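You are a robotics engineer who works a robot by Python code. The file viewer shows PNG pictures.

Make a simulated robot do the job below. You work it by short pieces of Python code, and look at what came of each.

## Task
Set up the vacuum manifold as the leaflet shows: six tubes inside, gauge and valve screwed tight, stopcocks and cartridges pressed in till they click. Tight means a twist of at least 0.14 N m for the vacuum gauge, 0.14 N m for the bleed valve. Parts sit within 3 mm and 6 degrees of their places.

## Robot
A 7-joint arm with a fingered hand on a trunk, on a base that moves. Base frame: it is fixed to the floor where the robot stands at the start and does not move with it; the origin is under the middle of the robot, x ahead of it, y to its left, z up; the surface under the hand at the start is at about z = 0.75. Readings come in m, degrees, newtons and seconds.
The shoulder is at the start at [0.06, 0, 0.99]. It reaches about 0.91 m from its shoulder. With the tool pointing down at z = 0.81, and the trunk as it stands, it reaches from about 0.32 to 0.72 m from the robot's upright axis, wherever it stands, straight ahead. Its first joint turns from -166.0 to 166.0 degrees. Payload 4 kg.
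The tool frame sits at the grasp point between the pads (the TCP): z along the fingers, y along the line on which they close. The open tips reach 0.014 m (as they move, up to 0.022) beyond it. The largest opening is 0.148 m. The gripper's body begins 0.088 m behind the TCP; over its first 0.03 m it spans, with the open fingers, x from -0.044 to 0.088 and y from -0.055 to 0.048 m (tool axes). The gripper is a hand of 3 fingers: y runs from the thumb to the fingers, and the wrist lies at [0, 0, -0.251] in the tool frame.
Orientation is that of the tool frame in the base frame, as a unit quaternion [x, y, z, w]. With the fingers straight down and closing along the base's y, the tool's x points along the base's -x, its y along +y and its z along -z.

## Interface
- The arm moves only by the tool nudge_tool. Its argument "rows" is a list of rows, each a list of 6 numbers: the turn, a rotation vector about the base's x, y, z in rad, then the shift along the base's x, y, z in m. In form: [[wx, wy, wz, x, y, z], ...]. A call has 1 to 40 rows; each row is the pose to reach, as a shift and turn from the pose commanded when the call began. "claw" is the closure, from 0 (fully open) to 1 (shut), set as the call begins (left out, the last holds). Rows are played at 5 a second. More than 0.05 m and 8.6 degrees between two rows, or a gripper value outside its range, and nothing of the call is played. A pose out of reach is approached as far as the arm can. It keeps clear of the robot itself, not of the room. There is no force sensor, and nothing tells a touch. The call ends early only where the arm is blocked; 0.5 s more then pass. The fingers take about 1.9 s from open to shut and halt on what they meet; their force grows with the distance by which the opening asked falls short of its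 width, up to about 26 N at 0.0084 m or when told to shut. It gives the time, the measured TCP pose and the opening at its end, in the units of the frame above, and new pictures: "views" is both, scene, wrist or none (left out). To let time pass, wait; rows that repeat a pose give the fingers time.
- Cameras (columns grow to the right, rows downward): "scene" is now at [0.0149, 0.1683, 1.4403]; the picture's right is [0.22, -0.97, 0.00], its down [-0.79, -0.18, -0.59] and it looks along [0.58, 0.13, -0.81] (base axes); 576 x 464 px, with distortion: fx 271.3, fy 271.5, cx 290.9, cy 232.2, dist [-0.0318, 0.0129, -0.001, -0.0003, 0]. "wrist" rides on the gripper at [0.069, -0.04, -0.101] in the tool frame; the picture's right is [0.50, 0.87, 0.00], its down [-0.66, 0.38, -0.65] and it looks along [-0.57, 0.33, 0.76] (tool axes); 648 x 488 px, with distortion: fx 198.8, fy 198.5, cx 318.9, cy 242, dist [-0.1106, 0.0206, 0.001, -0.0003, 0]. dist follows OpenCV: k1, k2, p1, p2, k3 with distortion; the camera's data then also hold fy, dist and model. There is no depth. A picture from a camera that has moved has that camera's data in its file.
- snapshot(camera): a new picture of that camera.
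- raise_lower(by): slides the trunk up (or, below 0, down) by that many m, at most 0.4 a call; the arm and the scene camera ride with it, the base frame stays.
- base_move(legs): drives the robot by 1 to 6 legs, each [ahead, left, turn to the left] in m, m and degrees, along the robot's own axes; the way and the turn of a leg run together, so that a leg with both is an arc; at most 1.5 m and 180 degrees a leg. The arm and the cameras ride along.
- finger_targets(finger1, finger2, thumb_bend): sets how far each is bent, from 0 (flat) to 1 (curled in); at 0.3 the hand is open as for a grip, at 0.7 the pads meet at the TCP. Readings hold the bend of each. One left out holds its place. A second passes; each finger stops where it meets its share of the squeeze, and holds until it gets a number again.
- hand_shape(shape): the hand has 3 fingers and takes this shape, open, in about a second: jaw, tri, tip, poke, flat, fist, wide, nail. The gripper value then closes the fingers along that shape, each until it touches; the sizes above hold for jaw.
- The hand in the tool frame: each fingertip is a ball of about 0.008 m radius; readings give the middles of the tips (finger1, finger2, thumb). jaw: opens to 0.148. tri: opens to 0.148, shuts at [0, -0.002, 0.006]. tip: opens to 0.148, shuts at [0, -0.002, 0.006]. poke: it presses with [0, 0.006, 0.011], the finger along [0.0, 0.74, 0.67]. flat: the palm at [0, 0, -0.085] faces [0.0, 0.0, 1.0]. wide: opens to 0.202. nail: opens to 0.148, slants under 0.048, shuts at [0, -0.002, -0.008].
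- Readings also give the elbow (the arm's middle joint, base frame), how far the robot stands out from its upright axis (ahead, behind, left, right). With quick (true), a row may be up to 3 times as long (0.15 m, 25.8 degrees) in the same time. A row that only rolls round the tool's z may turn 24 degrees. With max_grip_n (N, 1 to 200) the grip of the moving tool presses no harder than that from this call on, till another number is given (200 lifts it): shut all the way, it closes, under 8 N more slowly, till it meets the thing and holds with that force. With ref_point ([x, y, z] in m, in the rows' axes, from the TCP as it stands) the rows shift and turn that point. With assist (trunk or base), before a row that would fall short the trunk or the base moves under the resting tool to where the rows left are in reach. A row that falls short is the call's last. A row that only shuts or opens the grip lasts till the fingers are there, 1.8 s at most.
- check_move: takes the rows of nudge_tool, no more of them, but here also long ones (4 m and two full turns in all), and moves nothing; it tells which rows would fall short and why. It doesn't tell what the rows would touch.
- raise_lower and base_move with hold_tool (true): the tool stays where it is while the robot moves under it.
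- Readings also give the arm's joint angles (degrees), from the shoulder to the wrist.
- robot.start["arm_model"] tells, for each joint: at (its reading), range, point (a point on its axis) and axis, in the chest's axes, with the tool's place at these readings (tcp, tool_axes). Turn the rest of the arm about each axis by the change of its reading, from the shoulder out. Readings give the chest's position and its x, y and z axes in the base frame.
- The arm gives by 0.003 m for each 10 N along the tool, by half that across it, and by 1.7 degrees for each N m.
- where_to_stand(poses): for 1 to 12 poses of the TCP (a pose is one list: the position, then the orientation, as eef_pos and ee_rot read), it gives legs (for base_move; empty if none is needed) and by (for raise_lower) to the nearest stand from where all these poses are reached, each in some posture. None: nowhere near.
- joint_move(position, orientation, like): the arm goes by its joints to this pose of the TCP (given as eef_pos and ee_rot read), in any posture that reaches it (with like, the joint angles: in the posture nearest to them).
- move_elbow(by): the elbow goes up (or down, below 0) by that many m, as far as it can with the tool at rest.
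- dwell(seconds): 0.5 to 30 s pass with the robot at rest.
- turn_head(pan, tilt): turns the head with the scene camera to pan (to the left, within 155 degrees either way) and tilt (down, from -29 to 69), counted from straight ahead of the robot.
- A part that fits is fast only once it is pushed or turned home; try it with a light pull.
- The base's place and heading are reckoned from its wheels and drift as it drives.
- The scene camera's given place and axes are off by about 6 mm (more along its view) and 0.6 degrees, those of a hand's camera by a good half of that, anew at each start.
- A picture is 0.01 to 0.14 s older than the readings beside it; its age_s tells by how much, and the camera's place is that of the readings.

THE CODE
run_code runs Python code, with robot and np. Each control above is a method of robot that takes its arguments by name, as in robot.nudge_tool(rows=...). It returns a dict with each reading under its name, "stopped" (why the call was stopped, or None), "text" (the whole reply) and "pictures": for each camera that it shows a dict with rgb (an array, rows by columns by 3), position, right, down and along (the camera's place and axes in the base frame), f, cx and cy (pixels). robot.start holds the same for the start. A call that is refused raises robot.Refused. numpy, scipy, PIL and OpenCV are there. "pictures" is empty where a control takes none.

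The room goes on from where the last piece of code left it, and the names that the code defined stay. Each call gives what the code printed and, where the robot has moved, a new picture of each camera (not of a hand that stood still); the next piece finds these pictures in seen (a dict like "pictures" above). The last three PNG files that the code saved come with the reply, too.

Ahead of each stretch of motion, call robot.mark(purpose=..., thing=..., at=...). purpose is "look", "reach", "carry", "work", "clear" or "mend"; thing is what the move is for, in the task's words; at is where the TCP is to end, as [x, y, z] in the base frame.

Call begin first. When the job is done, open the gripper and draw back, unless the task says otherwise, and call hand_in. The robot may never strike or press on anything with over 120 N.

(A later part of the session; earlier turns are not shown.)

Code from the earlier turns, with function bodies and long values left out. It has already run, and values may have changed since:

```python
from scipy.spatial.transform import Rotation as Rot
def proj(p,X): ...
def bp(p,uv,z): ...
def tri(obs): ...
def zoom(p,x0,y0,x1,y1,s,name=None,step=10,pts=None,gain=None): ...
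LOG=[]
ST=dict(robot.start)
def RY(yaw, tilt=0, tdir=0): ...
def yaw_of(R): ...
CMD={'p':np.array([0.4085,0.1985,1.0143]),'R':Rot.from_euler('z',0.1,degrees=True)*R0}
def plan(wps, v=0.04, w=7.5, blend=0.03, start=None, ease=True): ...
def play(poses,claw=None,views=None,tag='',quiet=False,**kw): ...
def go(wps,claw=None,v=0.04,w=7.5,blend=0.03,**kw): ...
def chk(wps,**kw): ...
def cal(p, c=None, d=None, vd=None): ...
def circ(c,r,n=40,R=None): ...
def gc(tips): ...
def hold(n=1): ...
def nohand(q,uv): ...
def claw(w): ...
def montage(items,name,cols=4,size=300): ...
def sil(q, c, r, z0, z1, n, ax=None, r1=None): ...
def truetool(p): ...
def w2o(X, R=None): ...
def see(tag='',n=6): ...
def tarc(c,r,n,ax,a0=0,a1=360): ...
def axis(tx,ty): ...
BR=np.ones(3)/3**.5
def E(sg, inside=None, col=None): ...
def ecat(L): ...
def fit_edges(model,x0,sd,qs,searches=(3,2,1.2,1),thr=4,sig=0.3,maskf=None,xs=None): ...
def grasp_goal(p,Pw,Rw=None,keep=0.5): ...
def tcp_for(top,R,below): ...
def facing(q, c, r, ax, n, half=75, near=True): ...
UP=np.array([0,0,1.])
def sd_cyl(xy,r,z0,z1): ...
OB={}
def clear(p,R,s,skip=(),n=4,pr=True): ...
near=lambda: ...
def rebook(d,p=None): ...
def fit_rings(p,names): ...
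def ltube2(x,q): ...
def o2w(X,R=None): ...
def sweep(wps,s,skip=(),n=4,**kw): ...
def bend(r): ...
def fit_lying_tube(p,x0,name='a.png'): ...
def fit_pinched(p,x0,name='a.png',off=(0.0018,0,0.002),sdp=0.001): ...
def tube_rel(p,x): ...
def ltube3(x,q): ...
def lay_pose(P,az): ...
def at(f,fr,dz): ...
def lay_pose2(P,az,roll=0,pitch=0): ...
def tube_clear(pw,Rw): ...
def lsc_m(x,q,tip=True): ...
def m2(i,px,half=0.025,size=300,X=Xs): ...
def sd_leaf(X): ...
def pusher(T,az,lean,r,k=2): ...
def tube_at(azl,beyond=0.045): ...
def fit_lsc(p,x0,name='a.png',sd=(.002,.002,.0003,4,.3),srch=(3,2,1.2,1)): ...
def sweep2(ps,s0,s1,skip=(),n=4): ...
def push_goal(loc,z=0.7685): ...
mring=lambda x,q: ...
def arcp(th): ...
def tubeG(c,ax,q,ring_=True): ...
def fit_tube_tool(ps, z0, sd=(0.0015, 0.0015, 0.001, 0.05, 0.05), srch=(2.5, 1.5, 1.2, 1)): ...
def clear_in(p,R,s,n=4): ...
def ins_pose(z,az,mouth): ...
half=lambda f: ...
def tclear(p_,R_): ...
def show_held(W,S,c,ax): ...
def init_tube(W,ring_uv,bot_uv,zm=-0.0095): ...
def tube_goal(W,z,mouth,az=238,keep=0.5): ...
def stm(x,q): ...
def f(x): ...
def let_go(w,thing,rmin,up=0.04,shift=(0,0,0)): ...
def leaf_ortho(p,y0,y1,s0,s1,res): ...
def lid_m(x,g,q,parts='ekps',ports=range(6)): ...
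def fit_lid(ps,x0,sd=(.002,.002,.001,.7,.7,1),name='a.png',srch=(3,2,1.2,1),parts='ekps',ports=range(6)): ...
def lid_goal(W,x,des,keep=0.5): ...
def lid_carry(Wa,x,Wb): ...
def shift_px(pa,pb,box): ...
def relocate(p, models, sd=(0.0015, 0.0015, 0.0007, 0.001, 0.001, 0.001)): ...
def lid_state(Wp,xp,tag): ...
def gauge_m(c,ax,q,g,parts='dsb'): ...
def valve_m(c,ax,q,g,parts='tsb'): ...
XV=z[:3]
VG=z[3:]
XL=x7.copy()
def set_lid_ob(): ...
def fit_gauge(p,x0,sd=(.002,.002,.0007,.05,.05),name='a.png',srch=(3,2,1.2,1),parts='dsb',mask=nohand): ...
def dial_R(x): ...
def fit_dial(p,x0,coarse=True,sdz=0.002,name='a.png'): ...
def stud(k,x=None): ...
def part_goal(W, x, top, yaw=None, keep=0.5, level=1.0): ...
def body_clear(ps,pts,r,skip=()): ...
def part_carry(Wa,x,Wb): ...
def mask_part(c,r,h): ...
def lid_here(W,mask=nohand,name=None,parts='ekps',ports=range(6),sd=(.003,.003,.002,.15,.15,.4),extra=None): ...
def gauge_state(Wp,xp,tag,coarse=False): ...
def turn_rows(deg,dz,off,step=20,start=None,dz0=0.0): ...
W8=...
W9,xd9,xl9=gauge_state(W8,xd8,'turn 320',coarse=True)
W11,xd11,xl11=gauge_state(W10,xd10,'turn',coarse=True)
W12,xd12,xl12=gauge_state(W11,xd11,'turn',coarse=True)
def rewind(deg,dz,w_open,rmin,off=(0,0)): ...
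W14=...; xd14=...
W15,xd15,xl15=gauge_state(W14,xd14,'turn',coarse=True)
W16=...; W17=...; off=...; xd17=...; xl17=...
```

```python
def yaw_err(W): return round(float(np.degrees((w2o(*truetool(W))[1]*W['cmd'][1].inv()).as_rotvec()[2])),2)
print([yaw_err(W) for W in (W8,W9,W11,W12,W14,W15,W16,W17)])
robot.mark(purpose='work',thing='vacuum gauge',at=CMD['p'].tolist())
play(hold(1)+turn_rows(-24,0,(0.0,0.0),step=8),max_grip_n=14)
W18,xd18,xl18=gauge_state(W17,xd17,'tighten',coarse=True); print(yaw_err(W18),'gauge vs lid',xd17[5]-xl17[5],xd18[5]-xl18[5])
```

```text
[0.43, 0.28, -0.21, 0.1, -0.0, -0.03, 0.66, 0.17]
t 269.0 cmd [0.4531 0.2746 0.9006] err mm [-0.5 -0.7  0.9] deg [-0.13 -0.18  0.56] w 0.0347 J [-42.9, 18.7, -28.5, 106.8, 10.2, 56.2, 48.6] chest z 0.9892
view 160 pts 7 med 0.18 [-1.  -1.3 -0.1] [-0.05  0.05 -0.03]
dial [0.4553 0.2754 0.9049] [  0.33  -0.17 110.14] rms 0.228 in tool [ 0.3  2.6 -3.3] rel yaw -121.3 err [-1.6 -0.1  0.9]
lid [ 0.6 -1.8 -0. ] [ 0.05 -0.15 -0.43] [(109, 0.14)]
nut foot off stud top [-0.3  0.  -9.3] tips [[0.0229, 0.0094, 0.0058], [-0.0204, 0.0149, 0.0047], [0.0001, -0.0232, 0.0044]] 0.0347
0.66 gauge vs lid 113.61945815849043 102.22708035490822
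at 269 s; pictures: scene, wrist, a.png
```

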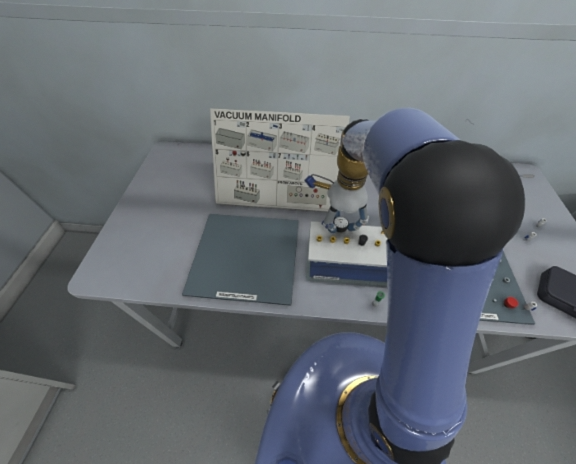

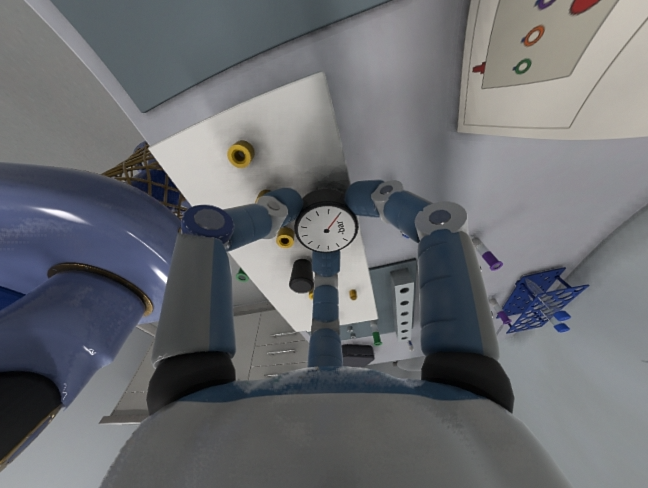

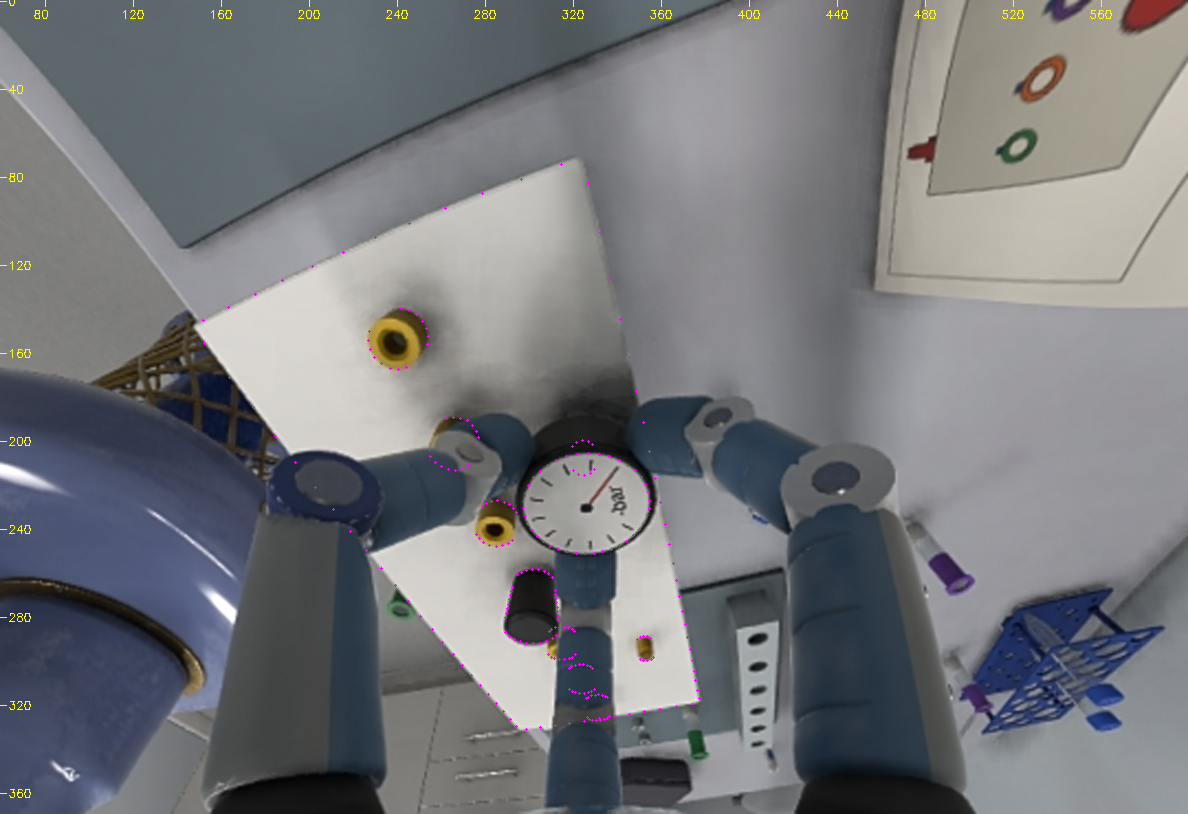

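```python
play(turn_rows(-10,0,(0.0,0.001),step=5),max_grip_n=18)
W19,xd19,xl19=gauge_state(W18,xd18,'tighten',coarse=True); print(yaw_err(W19),'gauge vs lid',xd19[5]-xl19[5])
```

```text
t 269.9 cmd [0.4532 0.2747 0.9006] err mm [ 1.9 -0.4  1.8] deg [-0.32 -0.2   0.85] w 0.0352 J [-44.3, 19.2, -30.2, 106.5, 10.8, 56.4, 58.0] chest z 0.9892
view 161 pts 2 med 1.80 [0.2 0.1 0.5] [-0.    0.03  0.02]
dial [0.4564 0.2747 0.9053] [  0.26  -0.42 109.93] rms 0.220 in tool [-0.5  1.8 -3.6] rel yaw -111.4 err [ 0.9 -0.6  1. ]
lid [ 1.5 -2.4 -0.2] [ 0.08 -0.08 -0.37] [(119, 0.16)]
nut foot off stud top [-0.   0.  -8.7] tips [[0.021, 0.0134, 0.0053], [-0.0207, 0.0155, 0.0051], [0.0001, -0.0232, 0.0044]] 0.0352
0.64 gauge vs lid 101.95666092119217
at 270 s; pictures: scene, wrist, a.png
```

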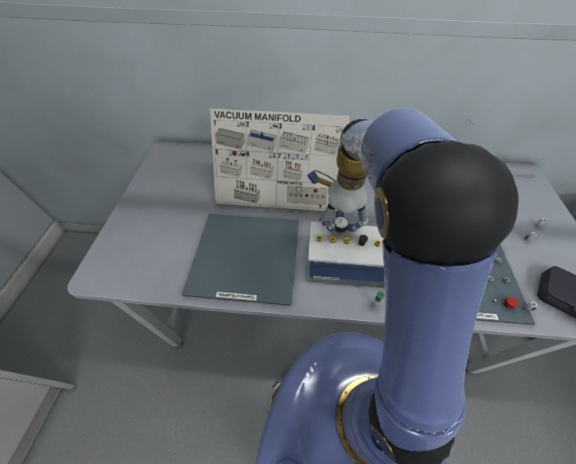

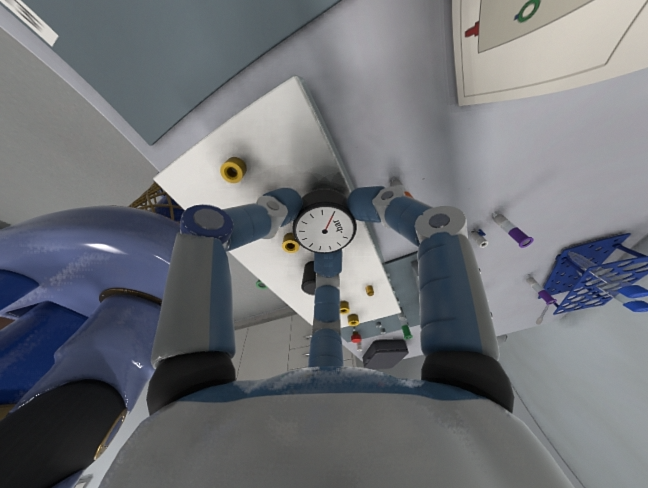

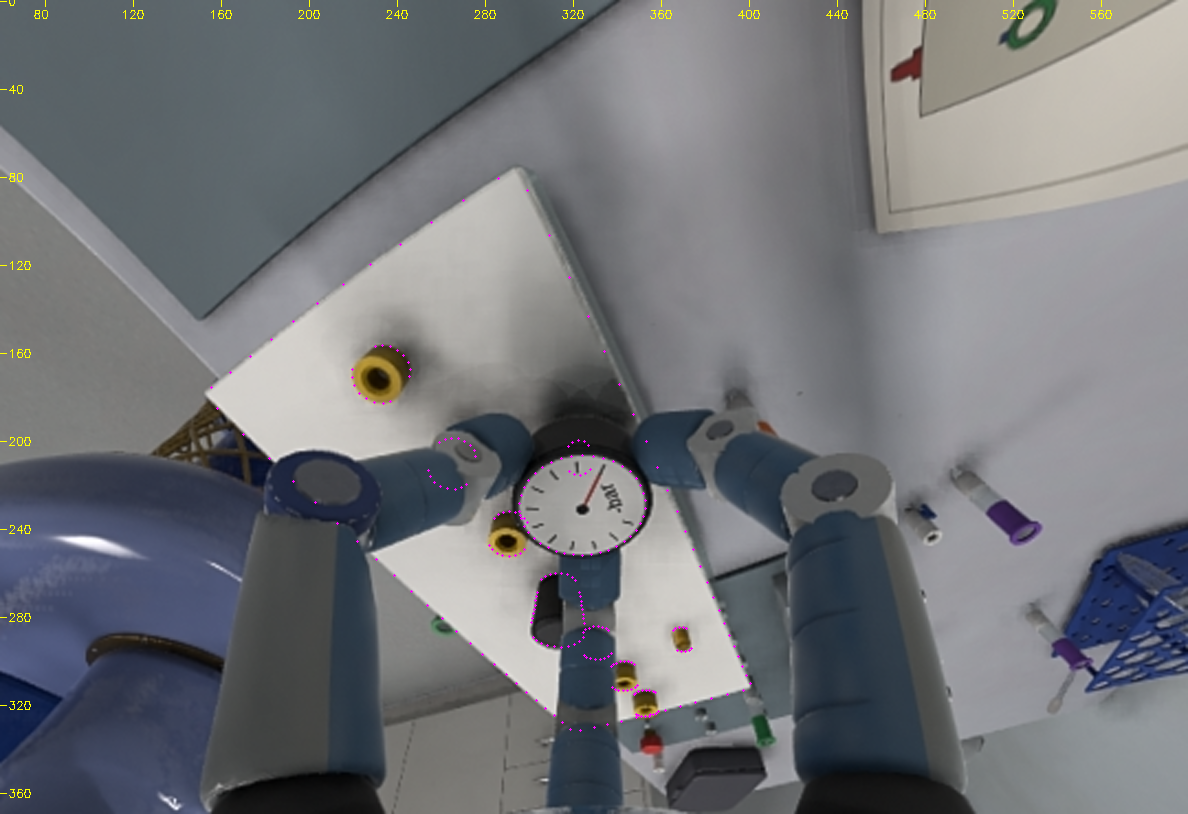

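```python
J0=ST['joint angles']; q0=Rot.from_quat(ST['ee_rot'])
robot.mark(purpose='clear',thing='vacuum gauge',at=(CMD['p']+UP*0.05).tolist())
r=play(hold(1),claw=claw(0.054)); print(r['fingertips'],gc(r['fingertips']))
W20,xd20,xl20=gauge_state(W19,np.r_[xd19],'released',coarse=True); print(yaw_err(W20),'gauge vs lid',xd20[5]-xl20[5])
def yaw_lid(W,xl): return yaw_of(truetool(W)[1])-xl[5]
print('hand vs lid',yaw_lid(W19,xl19),yaw_lid(W20,xl20),'reading',np.degrees((Rot.from_quat(ST['ee_rot'])*q0.inv()).as_rotvec()).round(2),J0,ST['joint angles'])
```

```text
t 271.2 cmd [0.4532 0.2747 0.9006] err mm [-0.8  0.4  1. ] deg [-0.25 -0.05  0.12] w 0.0549 J [-44.4, 19.2, -30.3, 106.6, 10.8, 56.4, 58.6] chest z 0.9892
[[0.0299, 0.0176, 0.0064], [-0.0301, 0.0176, 0.0059], [0.0, -0.0348, 0.006]] (array([-1.00000000e-04, -1.23091603e-05]), np.float64(0.03478783456839726))
view 162 pts 2 med 0.70 [-1.1 -0.1 -0. ] [-0.01  0.06  0.02]
dial [0.4553 0.2751 0.9048] [  0.39  -0.54 110.07] rms 0.217 in tool [ 0.3  2.5 -4. ] rel yaw -110.9 err [-1.3 -0.1  0.2]
lid [ 0.6 -2.2 -0.7] [ 0.01 -0.14 -0.31] [(113, 0.21)]
nut foot off stud top [-0.2  0.3 -8.7] tips [[0.0299, 0.0176, 0.0064], [-0.0301, 0.0176, 0.0059], [0.0, -0.0348, 0.006]] 0.0549
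0.19 gauge vs lid 102.04351288291554
hand vs lid -146.6048976225038 -147.1062076765232 reading [ 0.07  0.15 -0.72] [-44.3, 19.2, -30.2, 106.5, 10.8, 56.4, 58.0] [-44.4, 19.2, -30.3, 106.6, 10.8, 56.4, 58.6]
at 271 s; pictures: scene, wrist, a.png
```

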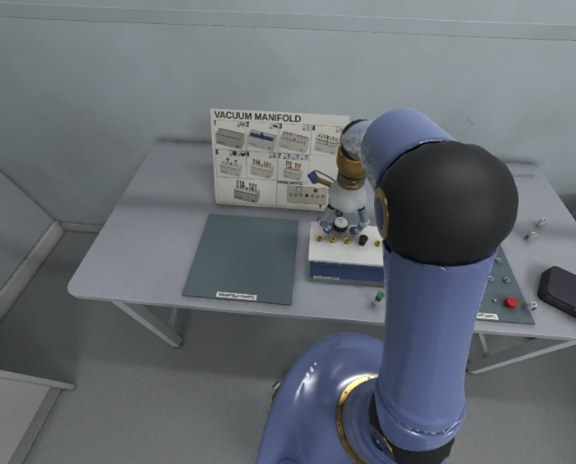

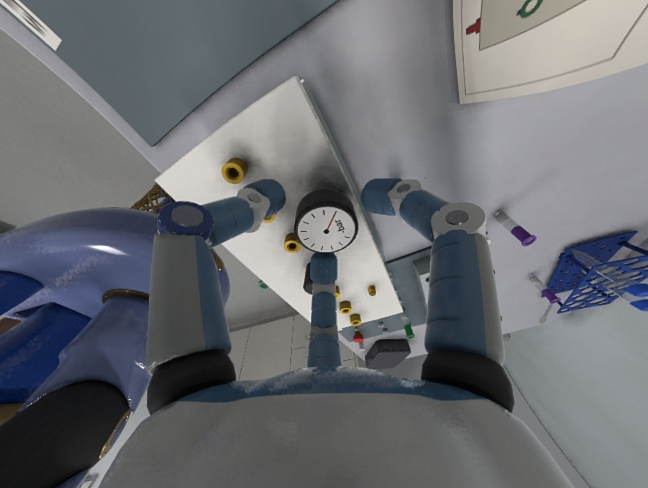

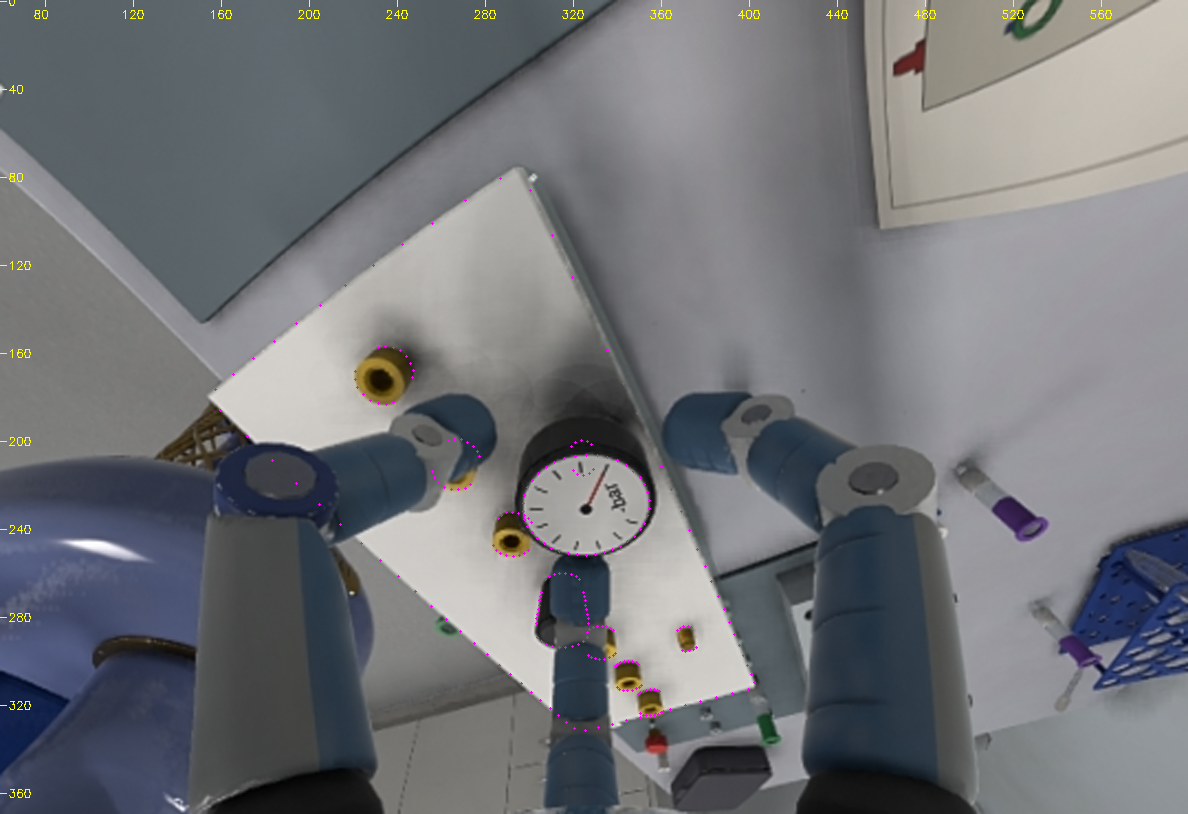

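```python
SC0={'s1':(0.662,0.082),'s2':(0.70,-0.12),'s3':(0.64,-0.305),'s4':(0.70,-0.36),'s5':(0.385,-0.255)}
def best_views(X,n=4,minsep=0.05,ids=None):
    out=[]
    for p in (LOG if isinstance(LOG,list) else LOG.values()):
        if ids is not None and p['id'] not in ids: continue
        if p['cam']!='wrist' or 'cmd' not in p: continue
        q=cal(p); v=np.array(X)-q['position']; d=np.linalg.norm(v); c=v@q['along']/d
        if c<0.45: continue
        uv=proj(q,X)
        if not(15<uv[0,0]<633 and 15<uv[0,1]<470): continue
        U=uv+np.array([[0,0],[6,0],[-6,0],[0,6],[0,-6]])
        if not nohand(q,U).all(): continue
        out.append((d*c**0.8,p['id'],q['position']))
    out.sort(key=lambda t:t[0]); sel=[]
    for o in out:
        if all(np.linalg.norm(o[2]-s[2])>minsep for s in sel): sel.append(o)
        if len(sel)==n: break
    return [s[1] for s in sel]
items=[]
for k,xy in SC0.items():
    X=np.r_[xy,0.772]; ids=best_views(X,5); print(k,ids)
    items+=[(LOG[i],X,0.035,None) for i in ids]+[(LOG[ids[0]],X,0.035,None)]*(5-len(ids))
montage(items,'a.png',5,240)
```

```text
s1 [105, 95, 88, 102, 47]
s2 [98, 95, 41, 47, 72]
s3 [41, 144, 72, 74, 60]
s4 [63, 41, 143, 95, 45]
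s5 [142, 72, 35, 74, 60]
at 271 s; pictures: a.png
```

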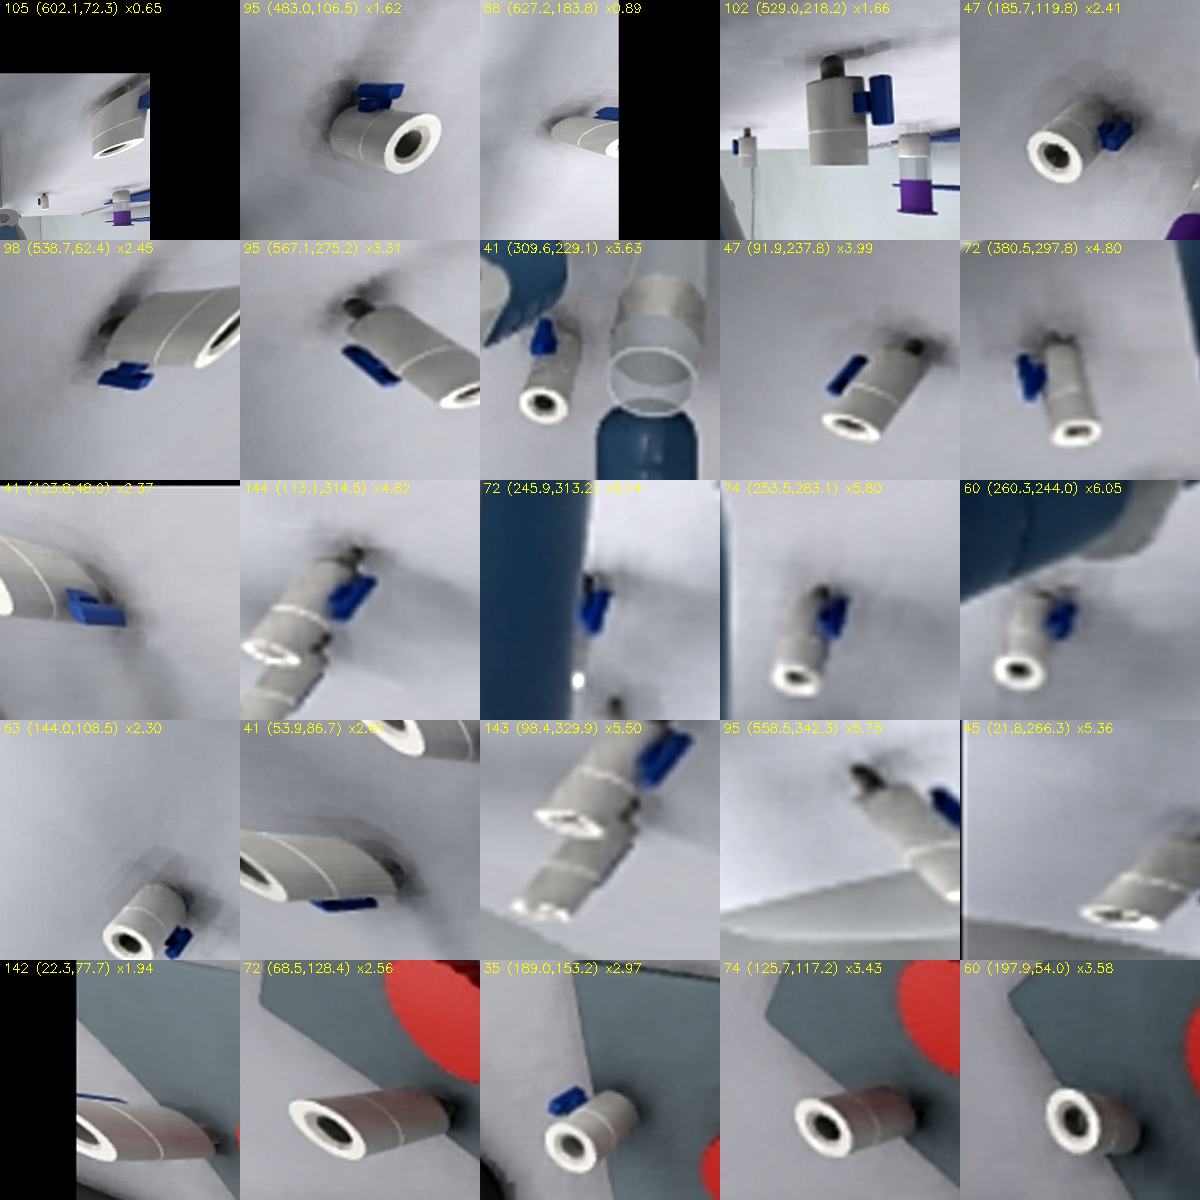

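```python
SG=np.array([0.007,0.0036,0.0255,0.0029,0.0335])
def sc_m(c,ax,q,g=None,parts='tisb'):
    g=SG if g is None else g; rb,ri,Lb,rt,L=g; c=np.array(c); Ls=[]
    if 't' in parts: Ls.append(E(tarc(c,rb,24,ax),c,BR))
    if 'i' in parts: Ls.append(E(facing(q,c,ri,ax,10,85,True),c,-BR))
    if 's' in parts: Ls+=[E(s) for s in sil(q,c,rb,-Lb+0.002,-0.003,6,ax)]
    if 'b' in parts: Ls.append(E(facing(q,c-ax*Lb,rb,ax,10,65)))
    return ecat(Ls)
TOPS={'s1':[(95,(412-240,144)),(47,(1055-960,157))],'s2':[(41,(543-480,404-240)),(47,(851-720,426-240)),(72,(1076-960,431-240))],
's3':[(144,(271-240,650-480)),(74,(797-720,677-480)),(60,(1019-960,670-480))],'s4':[(63,(127,941-720)),(45,(1120-960,914-720)),(143,(542-480,910-720))],
's5':[(72,(335-240,1129-960)),(35,(572-480,1146-960)),(74,(824-720,1126-960)),(60,(1074-960,1121-960))]}
SC={}; items=[]
for k,l in TOPS.items():
    X0=np.r_[SC0[k],0.772]; X,e=tri([m2(i,px,0.035,240,X0) for i,px in l]); 
    qs=[cal(LOG[i]) for i,_ in l]
    x,s,st=fit_edges(lambda x,q:sc_m(x[:3],UP,q,np.r_[SG[0],x[3],SG[2:]],'ti'),np.r_[X,0.0036],[.002,.002,.002,.0004],qs,searches=(2,1.2,1),thr=6,maskf=nohand)
    print(k,X.round(4),x.round(4),st); SC[k]=x[:3]
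    for i,_ in l[:3]: items.append((LOG[i],x[:3]-[0,0,0.012],0.025,(lambda q,c=x[:3]:sc_m(c,UP,q)[0])))
montage(items,'a.png',5,240)
```

```text
s1 [0.6652 0.0753 0.7848] [0.6651 0.0762 0.785  0.0042] [(13, 0.24), (34, 0.1)]
s2 [ 0.714  -0.1284  0.7846] [ 0.7146 -0.1282  0.7848  0.0039] [(34, 0.11), (33, 0.38), (34, 0.25)]
s3 [ 0.6506 -0.3272  0.7847] [ 0.6508 -0.3272  0.7854  0.0036] [(34, 0.15), (34, 0.19), (34, 0.01)]
s4 [ 0.7189 -0.3761  0.7851] [ 0.719  -0.3764  0.786   0.0042] [(32, 0.14), (20, 0.48), (30, 0.34)]
s5 [ 0.3963 -0.253   0.7922] [ 0.3965 -0.2529  0.7933  0.0041] [(34, 0.2), (32, 0.15), (33, 0.13), (34, 0.16)]
at 271 s; pictures: a.png
```

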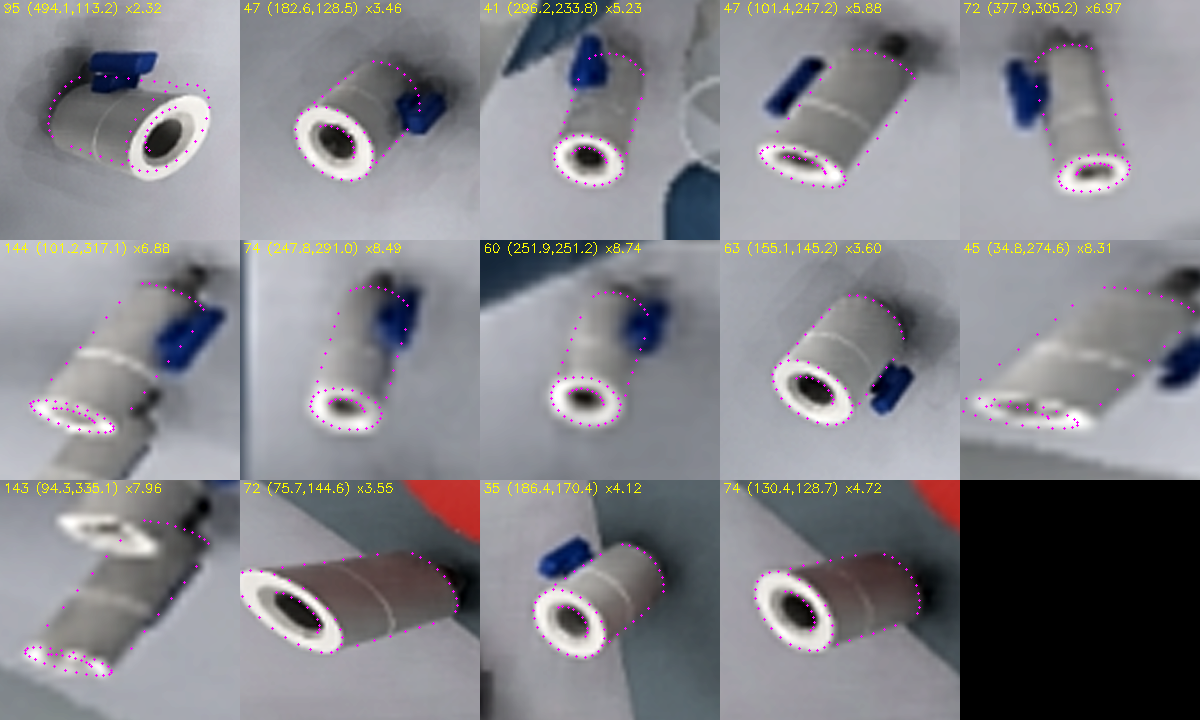

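```python
for k,c in SC.items(): OB[k]=sd_cyl(c[:2],0.0075,0.75,c[2])
XL=XL+np.r_[0.0006,-0.002,0,0,0,-0.38]; LF=set_lid_ob()
OB['gauge']=sd_cyl(stud(1)[:2],0.02,0.873,0.9055)
OB['valve']=sd_cyl(XV[:2],0.0135,0.76,XV[2])
print(XV)
for y in (40,30,20,0,-30,-60):
    R=RY(y); P=tcp_for(XV[:3],R,0.007); print(y,clear(P,R,0.028,skip=('valve',),pr=False)[:3])
R1=w2o(XV[:3],RY(25))[1]; Pv=w2o(tcp_for(XV[:3],RY(25),0.007))
wps=[(CMD['p']+UP*0.05,CMD['R']),(np.array([0.43,0.05,0.95]),RY(-60)),(Pv+[0,0.02,0.11],RY(15)),(Pv+UP*0.05,R1)]
sweep(wps,0.034,skip=('gauge',)); print(chk(wps+[(Pv,R1)]))
```

```text
[ 0.39674228 -0.20734673  0.78271296]
40 [(7.3, 'tray', 'f1tip'), (11.9, 's5', 'thtip'), (15.7, 'table', 'f1tip')]
30 [(5.7, 's5', 'thtip'), (7.3, 'tray', 'f1tip'), (15.7, 'table', 'f1tip')]
20 [(-0.2, 's5', 'thtip'), (7.3, 'tray', 'f1tip'), (15.7, 'table', 'f1tip')]
0 [(-7.4, 's5', 'thtip'), (7.3, 'tray', 'f1tip'), (15.7, 'table', 'f1tip')]
-30 [(5.4, 's5', 'thtip'), (7.3, 'tray', 'f1tip'), (15.7, 'table', 'f1tip')]
-60 [(7.3, 'tray', 'f1tip'), (15.7, 'table', 'f1tip'), (23.6, 's5', 'thtip')]
[(13.5, 'knob', 'f2tip', 0.0), (15.6, 'port2', 'thtip', 0.0), (16.9, 'port3', 'f2tip', 0.0), (19.0, 'lid', 'thtip', 0.0)]
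every row is in reach
fingertips at the last pose, as now bent (base frame): [[0.36, -0.206, 0.776], [0.414, -0.18, 0.776], [0.409, -0.241, 0.776]]
at 271 s; pictures: scene, wrist
```

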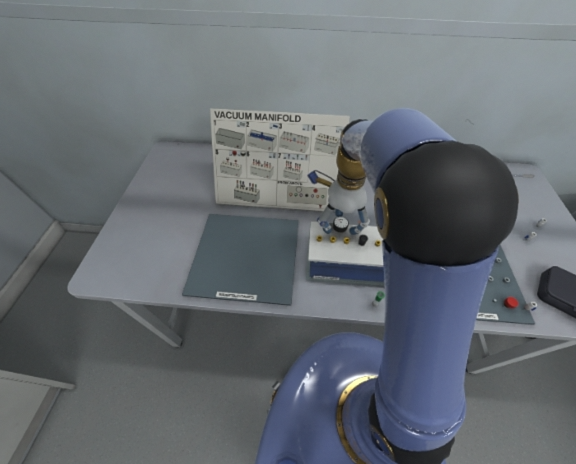

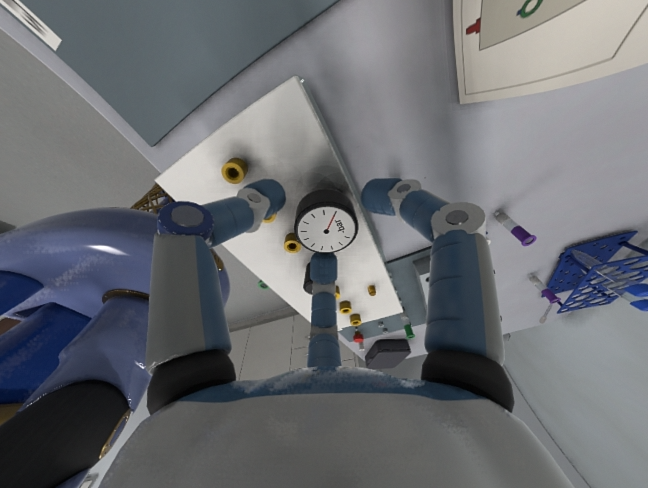

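```python
Pv,R1=w2o(tcp_for(XV[:3],RY(-60),0.0065),RY(-60))
wps=[(CMD['p']+UP*0.045,CMD['R']),(np.array([0.43,0.04,0.94]),RY(-95)),(Pv+[0,0.02,0.10],R1),(Pv+UP*0.04,R1)]
sweep(wps,0.034,skip=('gauge',))
robot.mark(purpose='reach',thing='bleed valve',at=Pv.tolist())
go(wps)
def fit_valve(p,x0,sd=(.002,.002,.0007,.05,.05),name='a.png',srch=(3,2,1.2,1),parts='tsb',mask=nohand):
    q=cal(p); x0=np.r_[x0,0,0][:5]; x,s,st=fit_edges(lambda x,q:valve_m(x[:3],axis(x[3],x[4]),q,VG,parts),x0,sd,[q],searches=srch,thr=4,maskf=mask)
    tp,tR=truetool(p); print('valve',x.round(4),st,'in tool',(tR.inv().apply(x[:3]-tp)*1000).round(1),'err',((w2o(tp)-p['cmd'][0])*1000).round(1))
    uv=proj(q,x[:3])[0]
    if name: zoom(p,uv[0]-60,uv[1]-60,uv[0]+60,uv[1]+50,7,name,20,pts=proj(q,valve_m(x[:3],axis(x[3],x[4]),q,VG,parts)[0]))
    return x
V1=see('over valve'); xv1=fit_valve(V1,XV[:3])
```

```text
[(13.5, 'knob', 'f2tip', 0.0), (15.6, 'port2', 'thtip', 0.0), (16.9, 'port3', 'f2tip', 0.0), (19.0, 'lid', 'thtip', 0.0)]
t 275.1 cmd [ 0.3943 -0.2095  0.8215] err mm [-0.5 -1.1  2. ] deg [ 0.24 -0.27  0.26] w 0.055 J [22.9, 37.2, -31.1, 95.6, 23.2, 53.6, -93.1] chest z 0.9886
view 163 pts 5 med 0.40 [-1.  -0.6  0.3] [0.03 0.03 0.  ]
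valve [ 0.3971 -0.2068  0.7832  0.0041 -0.0034] [(50, 0.14)] in tool [ 0.1  1.8 40.4] err [-1.4 -0.4  2. ]
at 275 s; pictures: scene, wrist, a.png
```

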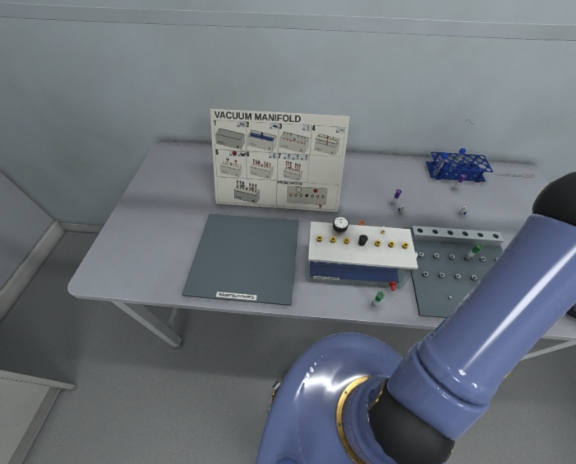

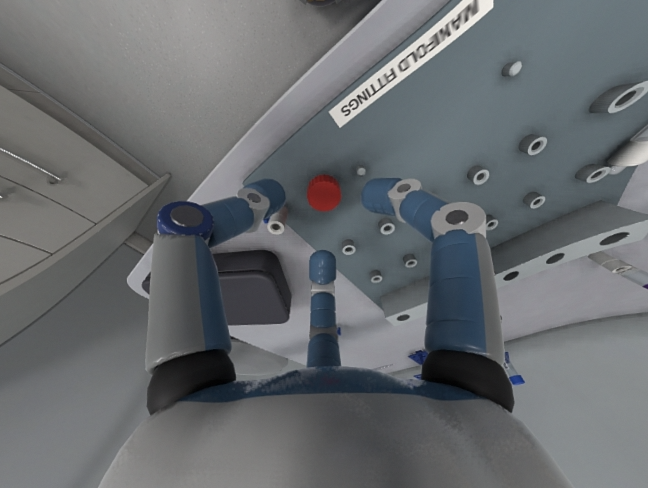

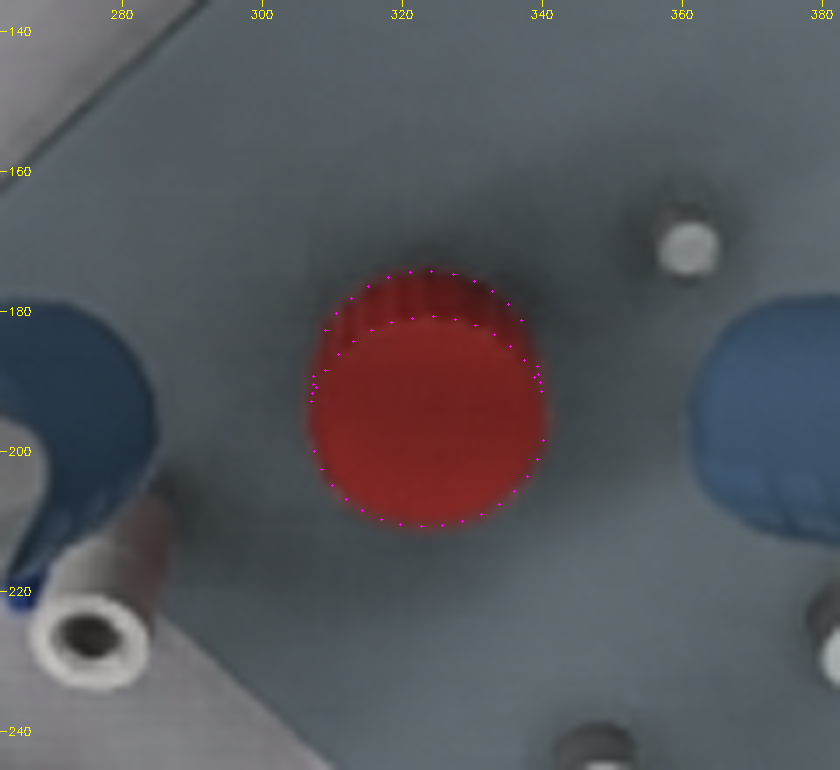

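```python
q=cal(V1)
for z in (0.765,0.768,0.771): print(z,bp(q,[[361,171]],z)[0].round(4),bp(q,[[361.5,167.5]],0.7594)[0].round(4))
pg=bp(q,[[361,171]],0.768)[0]; OB['peg']=sd_cyl(pg[:2],0.0035,0.75,0.769)
tR=truetool(V1)[1]
for s in (0.034,0.028,0.021): print(s,clear(tcp_for(xv1[:3],tR,0.0065),tR,s,skip=('valve',),pr=False)[:3])
montage([(LOG[i],pg,0.03,[pg]) for i in best_views(pg,4)],'a.png')
```

```text
0.765 [ 0.4004 -0.173   0.765 ] [ 0.4003 -0.1714  0.7594]
0.768 [ 0.3991 -0.1729  0.768 ] [ 0.4003 -0.1714  0.7594]
0.771 [ 0.3977 -0.1729  0.771 ] [ 0.4003 -0.1714  0.7594]
0.034 [(-1.3, 'peg', 'f1tip'), (8.1, 'tray', 'thtip'), (16.5, 'table', 'thtip')]
0.028 [(-0.8, 'peg', 'f1tip'), (8.1, 'tray', 'thtip'), (16.5, 'table', 'thtip')]
0.021 [(3.4, 'peg', 'f1tip'), (8.1, 'tray', 'thtip'), (16.5, 'table', 'thtip')]
at 275 s; pictures: a.png
```

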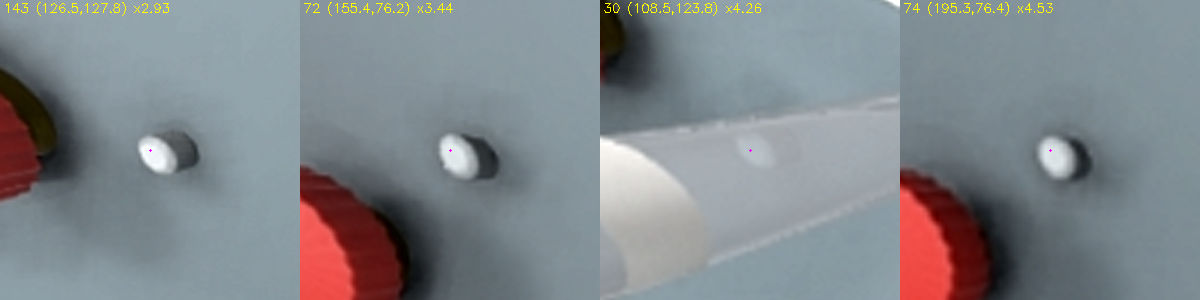

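```python
pg=bp(q,[[361,171]],0.7665)[0]; OB['peg']=sd_cyl(pg[:2],0.0037,0.75,0.767)
Rw=RY(-40); print(clear(tcp_for(xv1[:3],Rw,0.007),Rw,0.028,skip=('valve',),pr=False)[:3])
pc,R=grasp_goal(V1,tcp_for(xv1[:3],Rw,0.007),Rw,keep=0.7)
robot.mark(purpose='reach',thing='bleed valve',at=pc.tolist())
go([(pc+UP*0.02,R),(pc,R)],v=0.012,blend=0.005,claw=claw(0.040),max_grip_n=200)
V2=see('at valve',4); xv2=fit_valve(V2,xv1); tp,tR=truetool(V2); m=tR.inv().apply(xv2[:3]-tp); print(m*1000,ST['fingertips'])
```

```text
[(5.3, 'peg', 'f1tip'), (7.8, 'tray', 'f1tip'), (11.7, 's5', 'thtip')]
t 276.5 cmd [ 0.3956 -0.2086  0.78  ] err mm [-0.9 -0.1  1.3] deg [ 0.35 -0.13 -0.03] w 0.0399 J [27.4, 40.2, -24.2, 96.9, 20.9, 47.8, -110.6] chest z 0.9886
view 164 pts 3 med 0.19 [-1.1 -0.1 -1.2] [-0.03  0.07  0.02]
valve [ 0.3944 -0.2081  0.7837  0.0082 -0.0031] [(41, 0.22)] in tool [-0.4 -1.5 -2.5] err [-3.  -0.2  1.2]
[-0.35487419 -1.49734025 -2.47141861] [[0.024, 0.0142, 0.0059], [-0.024, 0.0133, 0.0055], [-0.0005, -0.028, 0.0061]]
at 276 s; pictures: scene, wrist, a.png
```

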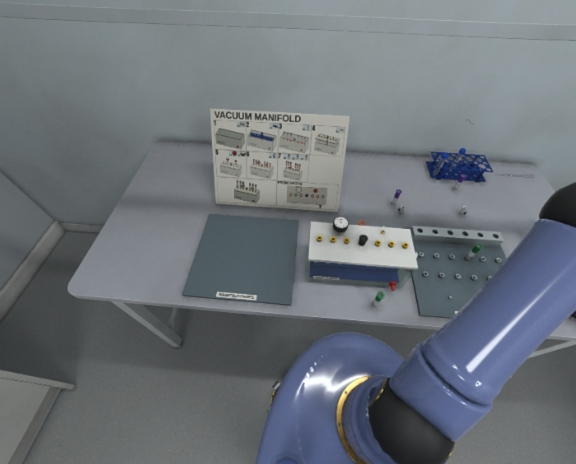

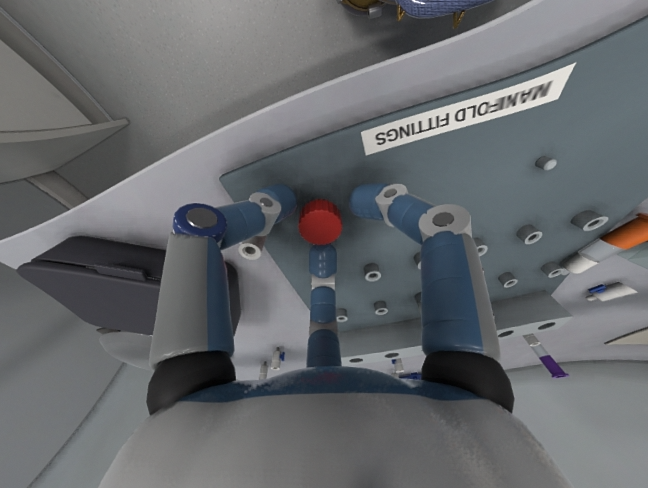

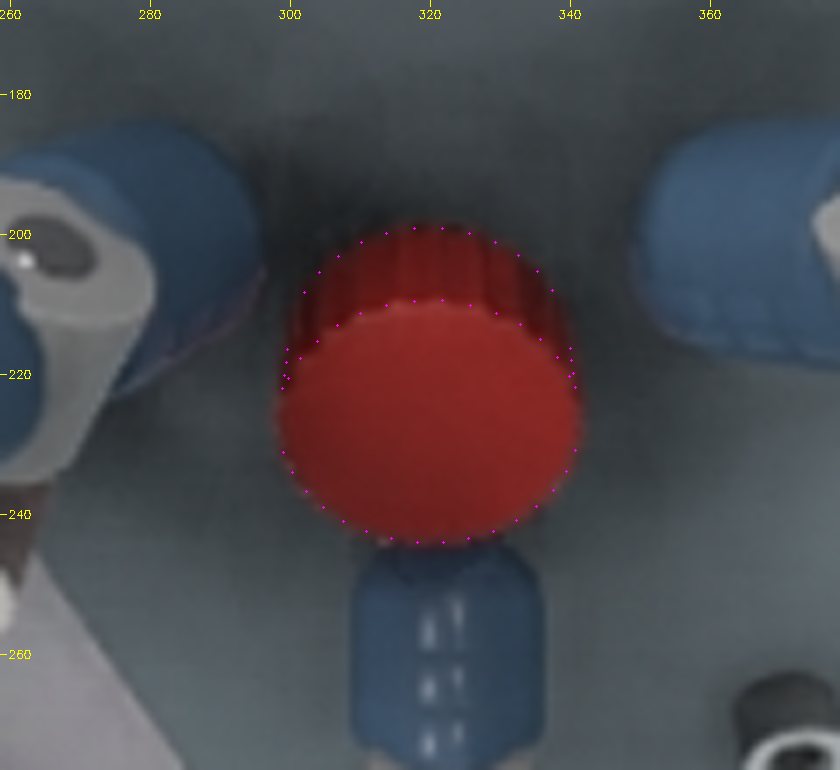

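```python
r=play(hold(1),claw=claw(0.019),max_grip_n=200); print(r['fingertips'],gc(r['fingertips']),r['width'])
V3=see('gripped',4); xv3=fit_valve(V3,xv2,sd=(.002,.002,.001,1,1))
HV=0.0234; S2=stud(-1); print(S2)
```

```text
t 277.7 cmd [ 0.3956 -0.2086  0.78  ] err mm [-0.6  0.1  1. ] deg [ 0.43  0.08 -0.18] w 0.0292 J [27.4, 40.3, -24.2, 96.9, 20.9, 47.7, -110.5] chest z 0.9886
[[0.014, 0.0091, 0.0031], [-0.0155, 0.0103, 0.0028], [-0.0001, -0.0178, 0.004]] (array([-0.00114884, -0.00010488]), np.float64(0.01772617503298344)) 0.0292
view 165 pts 1 med 1.67 [ 0.1  0.1 -0.6] [-0.01  0.01  0.01]
valve [ 0.3961 -0.2066  0.7853 -0.0083  0.007 ] [(9, 0.08)] in tool [ 0.4 -0.6 -3.8] err [-1.3  0.2  1.5]
[0.47137577 0.16105827 0.8821655 ]
at 278 s; pictures: scene, wrist, a.png
```

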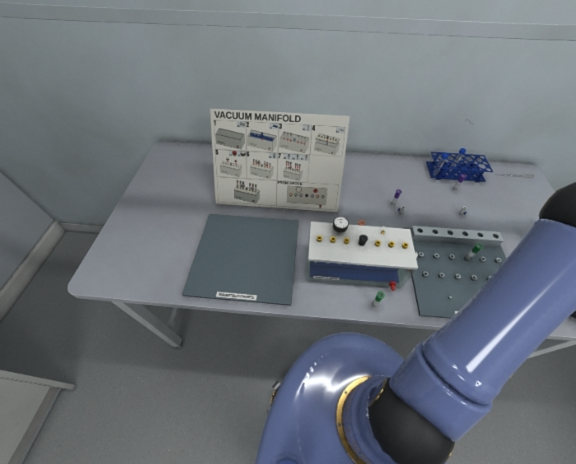

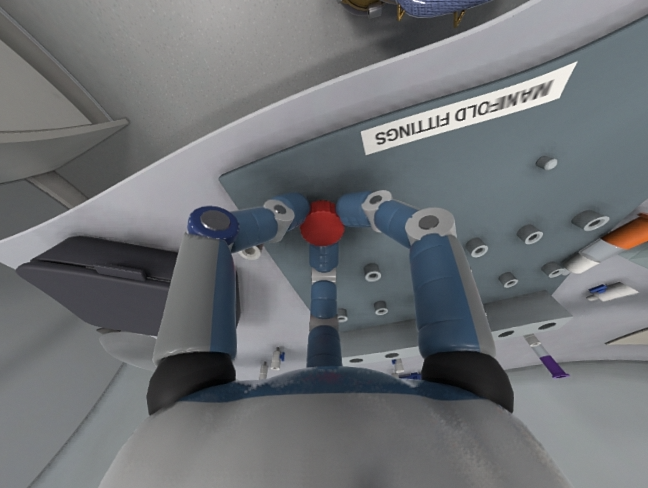

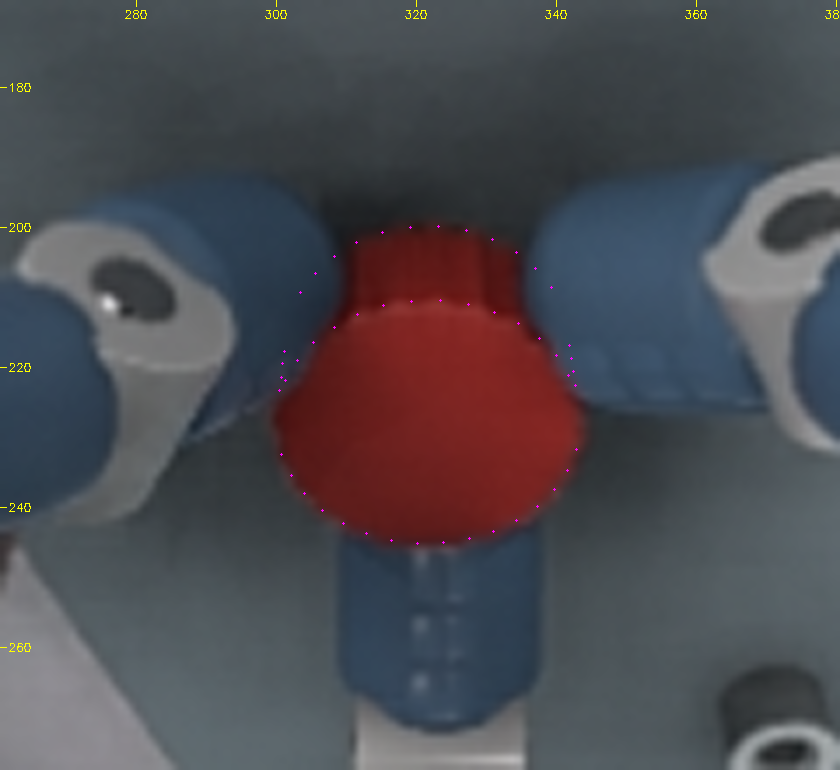

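```python
xv3=fit_valve(V3,xv3,sd=(.002,.002,.001,1.5,1.5),parts='t',mask=None,name=None)
pc,R=part_goal(V3,np.r_[xv3[:3],0,0],S2+[0,0,HV+0.006],76,keep=1.0)
p0=CMD['p'].copy()
wps=[(p0+UP*0.06,RY(-35)),(np.array([0.44,-0.06,0.91]),RY(10)),(pc+[0,-0.05,0.03],RY(55)),(pc+UP*0.022,R),(pc,R,0.012)]
sweep(wps,0.018,skip=('valve',)); print(body_clear(plan(wps),np.array([[0,0,0.021]]),0.008,skip=('valve',))); print(chk(wps))
robot.mark(purpose='carry',thing='bleed valve',at=pc.tolist())
go(wps)
def valve_state(Wp,xp,tag,sd=(.002,.002,.001,1.5,1.5)):
    W=see(tag,6); x=fit_valve(W,part_carry(Wp,xp,W),sd=sd,parts='t',mask=None,name='b.png'); xl=lid_here(W,mask_part(x[:3],0.014,0.014),'a.png',extra=circ(x[:3],0.0133))
    nb=x[:3]-axis(x[3],x[4])*HV; print('nut foot off stud top',((nb-stud(-1,xl))*1000).round(1),'top',((x[:3]-stud(-1,xl))*1000).round(1),'tips',ST['fingertips'],ST['width'],'yaw err',yaw_err(W)); return W,x,xl
V4,xv4,xl4=valve_state(V3,xv3,'over stud')
```

```text
valve [ 0.3963 -0.2066  0.7854 -0.7685 -0.3432] [(28, 0.13)] in tool [ 0.2 -0.5 -3.9] err [-1.3  0.2  1.5]
[(11.3, 'peg', 'f1tip', 0.0), (12.3, 'tray', 'f2tip', 0.0), (13.3, 's5', 'thtip', 0.0), (17.3, 'port5', 'f1tip', 0.99)]
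[(1, 'tray'), (28, 'tray'), (52, 'peg'), (64, 'peg'), (81, 'ringA4'), (85, 'g2'), (87, 'g2'), (96, 'g2'), (110, 'g2'), (84, 'lid'), (60, 'lid'), (39, 'lid'), (29, 'lid'), (29, 'port6'), (32, 'lid'), (28, 'lid'), (21, 'lid'), (12, 'lid'), (4, 'lid')]
every row is in reach
fingertips at the last pose, as now bent (base frame): [[0.458, 0.147, 0.904], [0.464, 0.176, 0.904], [0.488, 0.155, 0.903]]
t 282.0 cmd [0.4704 0.1589 0.9062] err mm [0.9 1.2 1. ] deg [ 0.11  0.22 -0.1 ] w 0.0287 J [0.2, 16.4, 4.0, 106.2, -1.5, 57.3, -161.7] chest z 0.9885
view 166 pts 3 med 0.61 [-0.4  0.5 -0.8] [-0.03  0.05  0.07]
valve [ 0.4718  0.1635  0.9103 -0.2023  0.8991] [(28, 0.14)] in tool [-0.8  0.  -3.2] err [-0.5  1.5  0.8]
lid [-1.1  0.4  0.1] [-0.06 -0.3   0.13] [(128, 0.2)]
nut foot off stud top [1.6 1.5 4.4] top [ 1.5  1.9 27.8] tips [[0.0144, 0.0088, 0.0029], [-0.0151, 0.0096, 0.0045], [-0.0001, -0.0178, 0.004]] 0.0287 yaw err 0.07
at 282 s; pictures: scene, wrist, b.png, a.png
```

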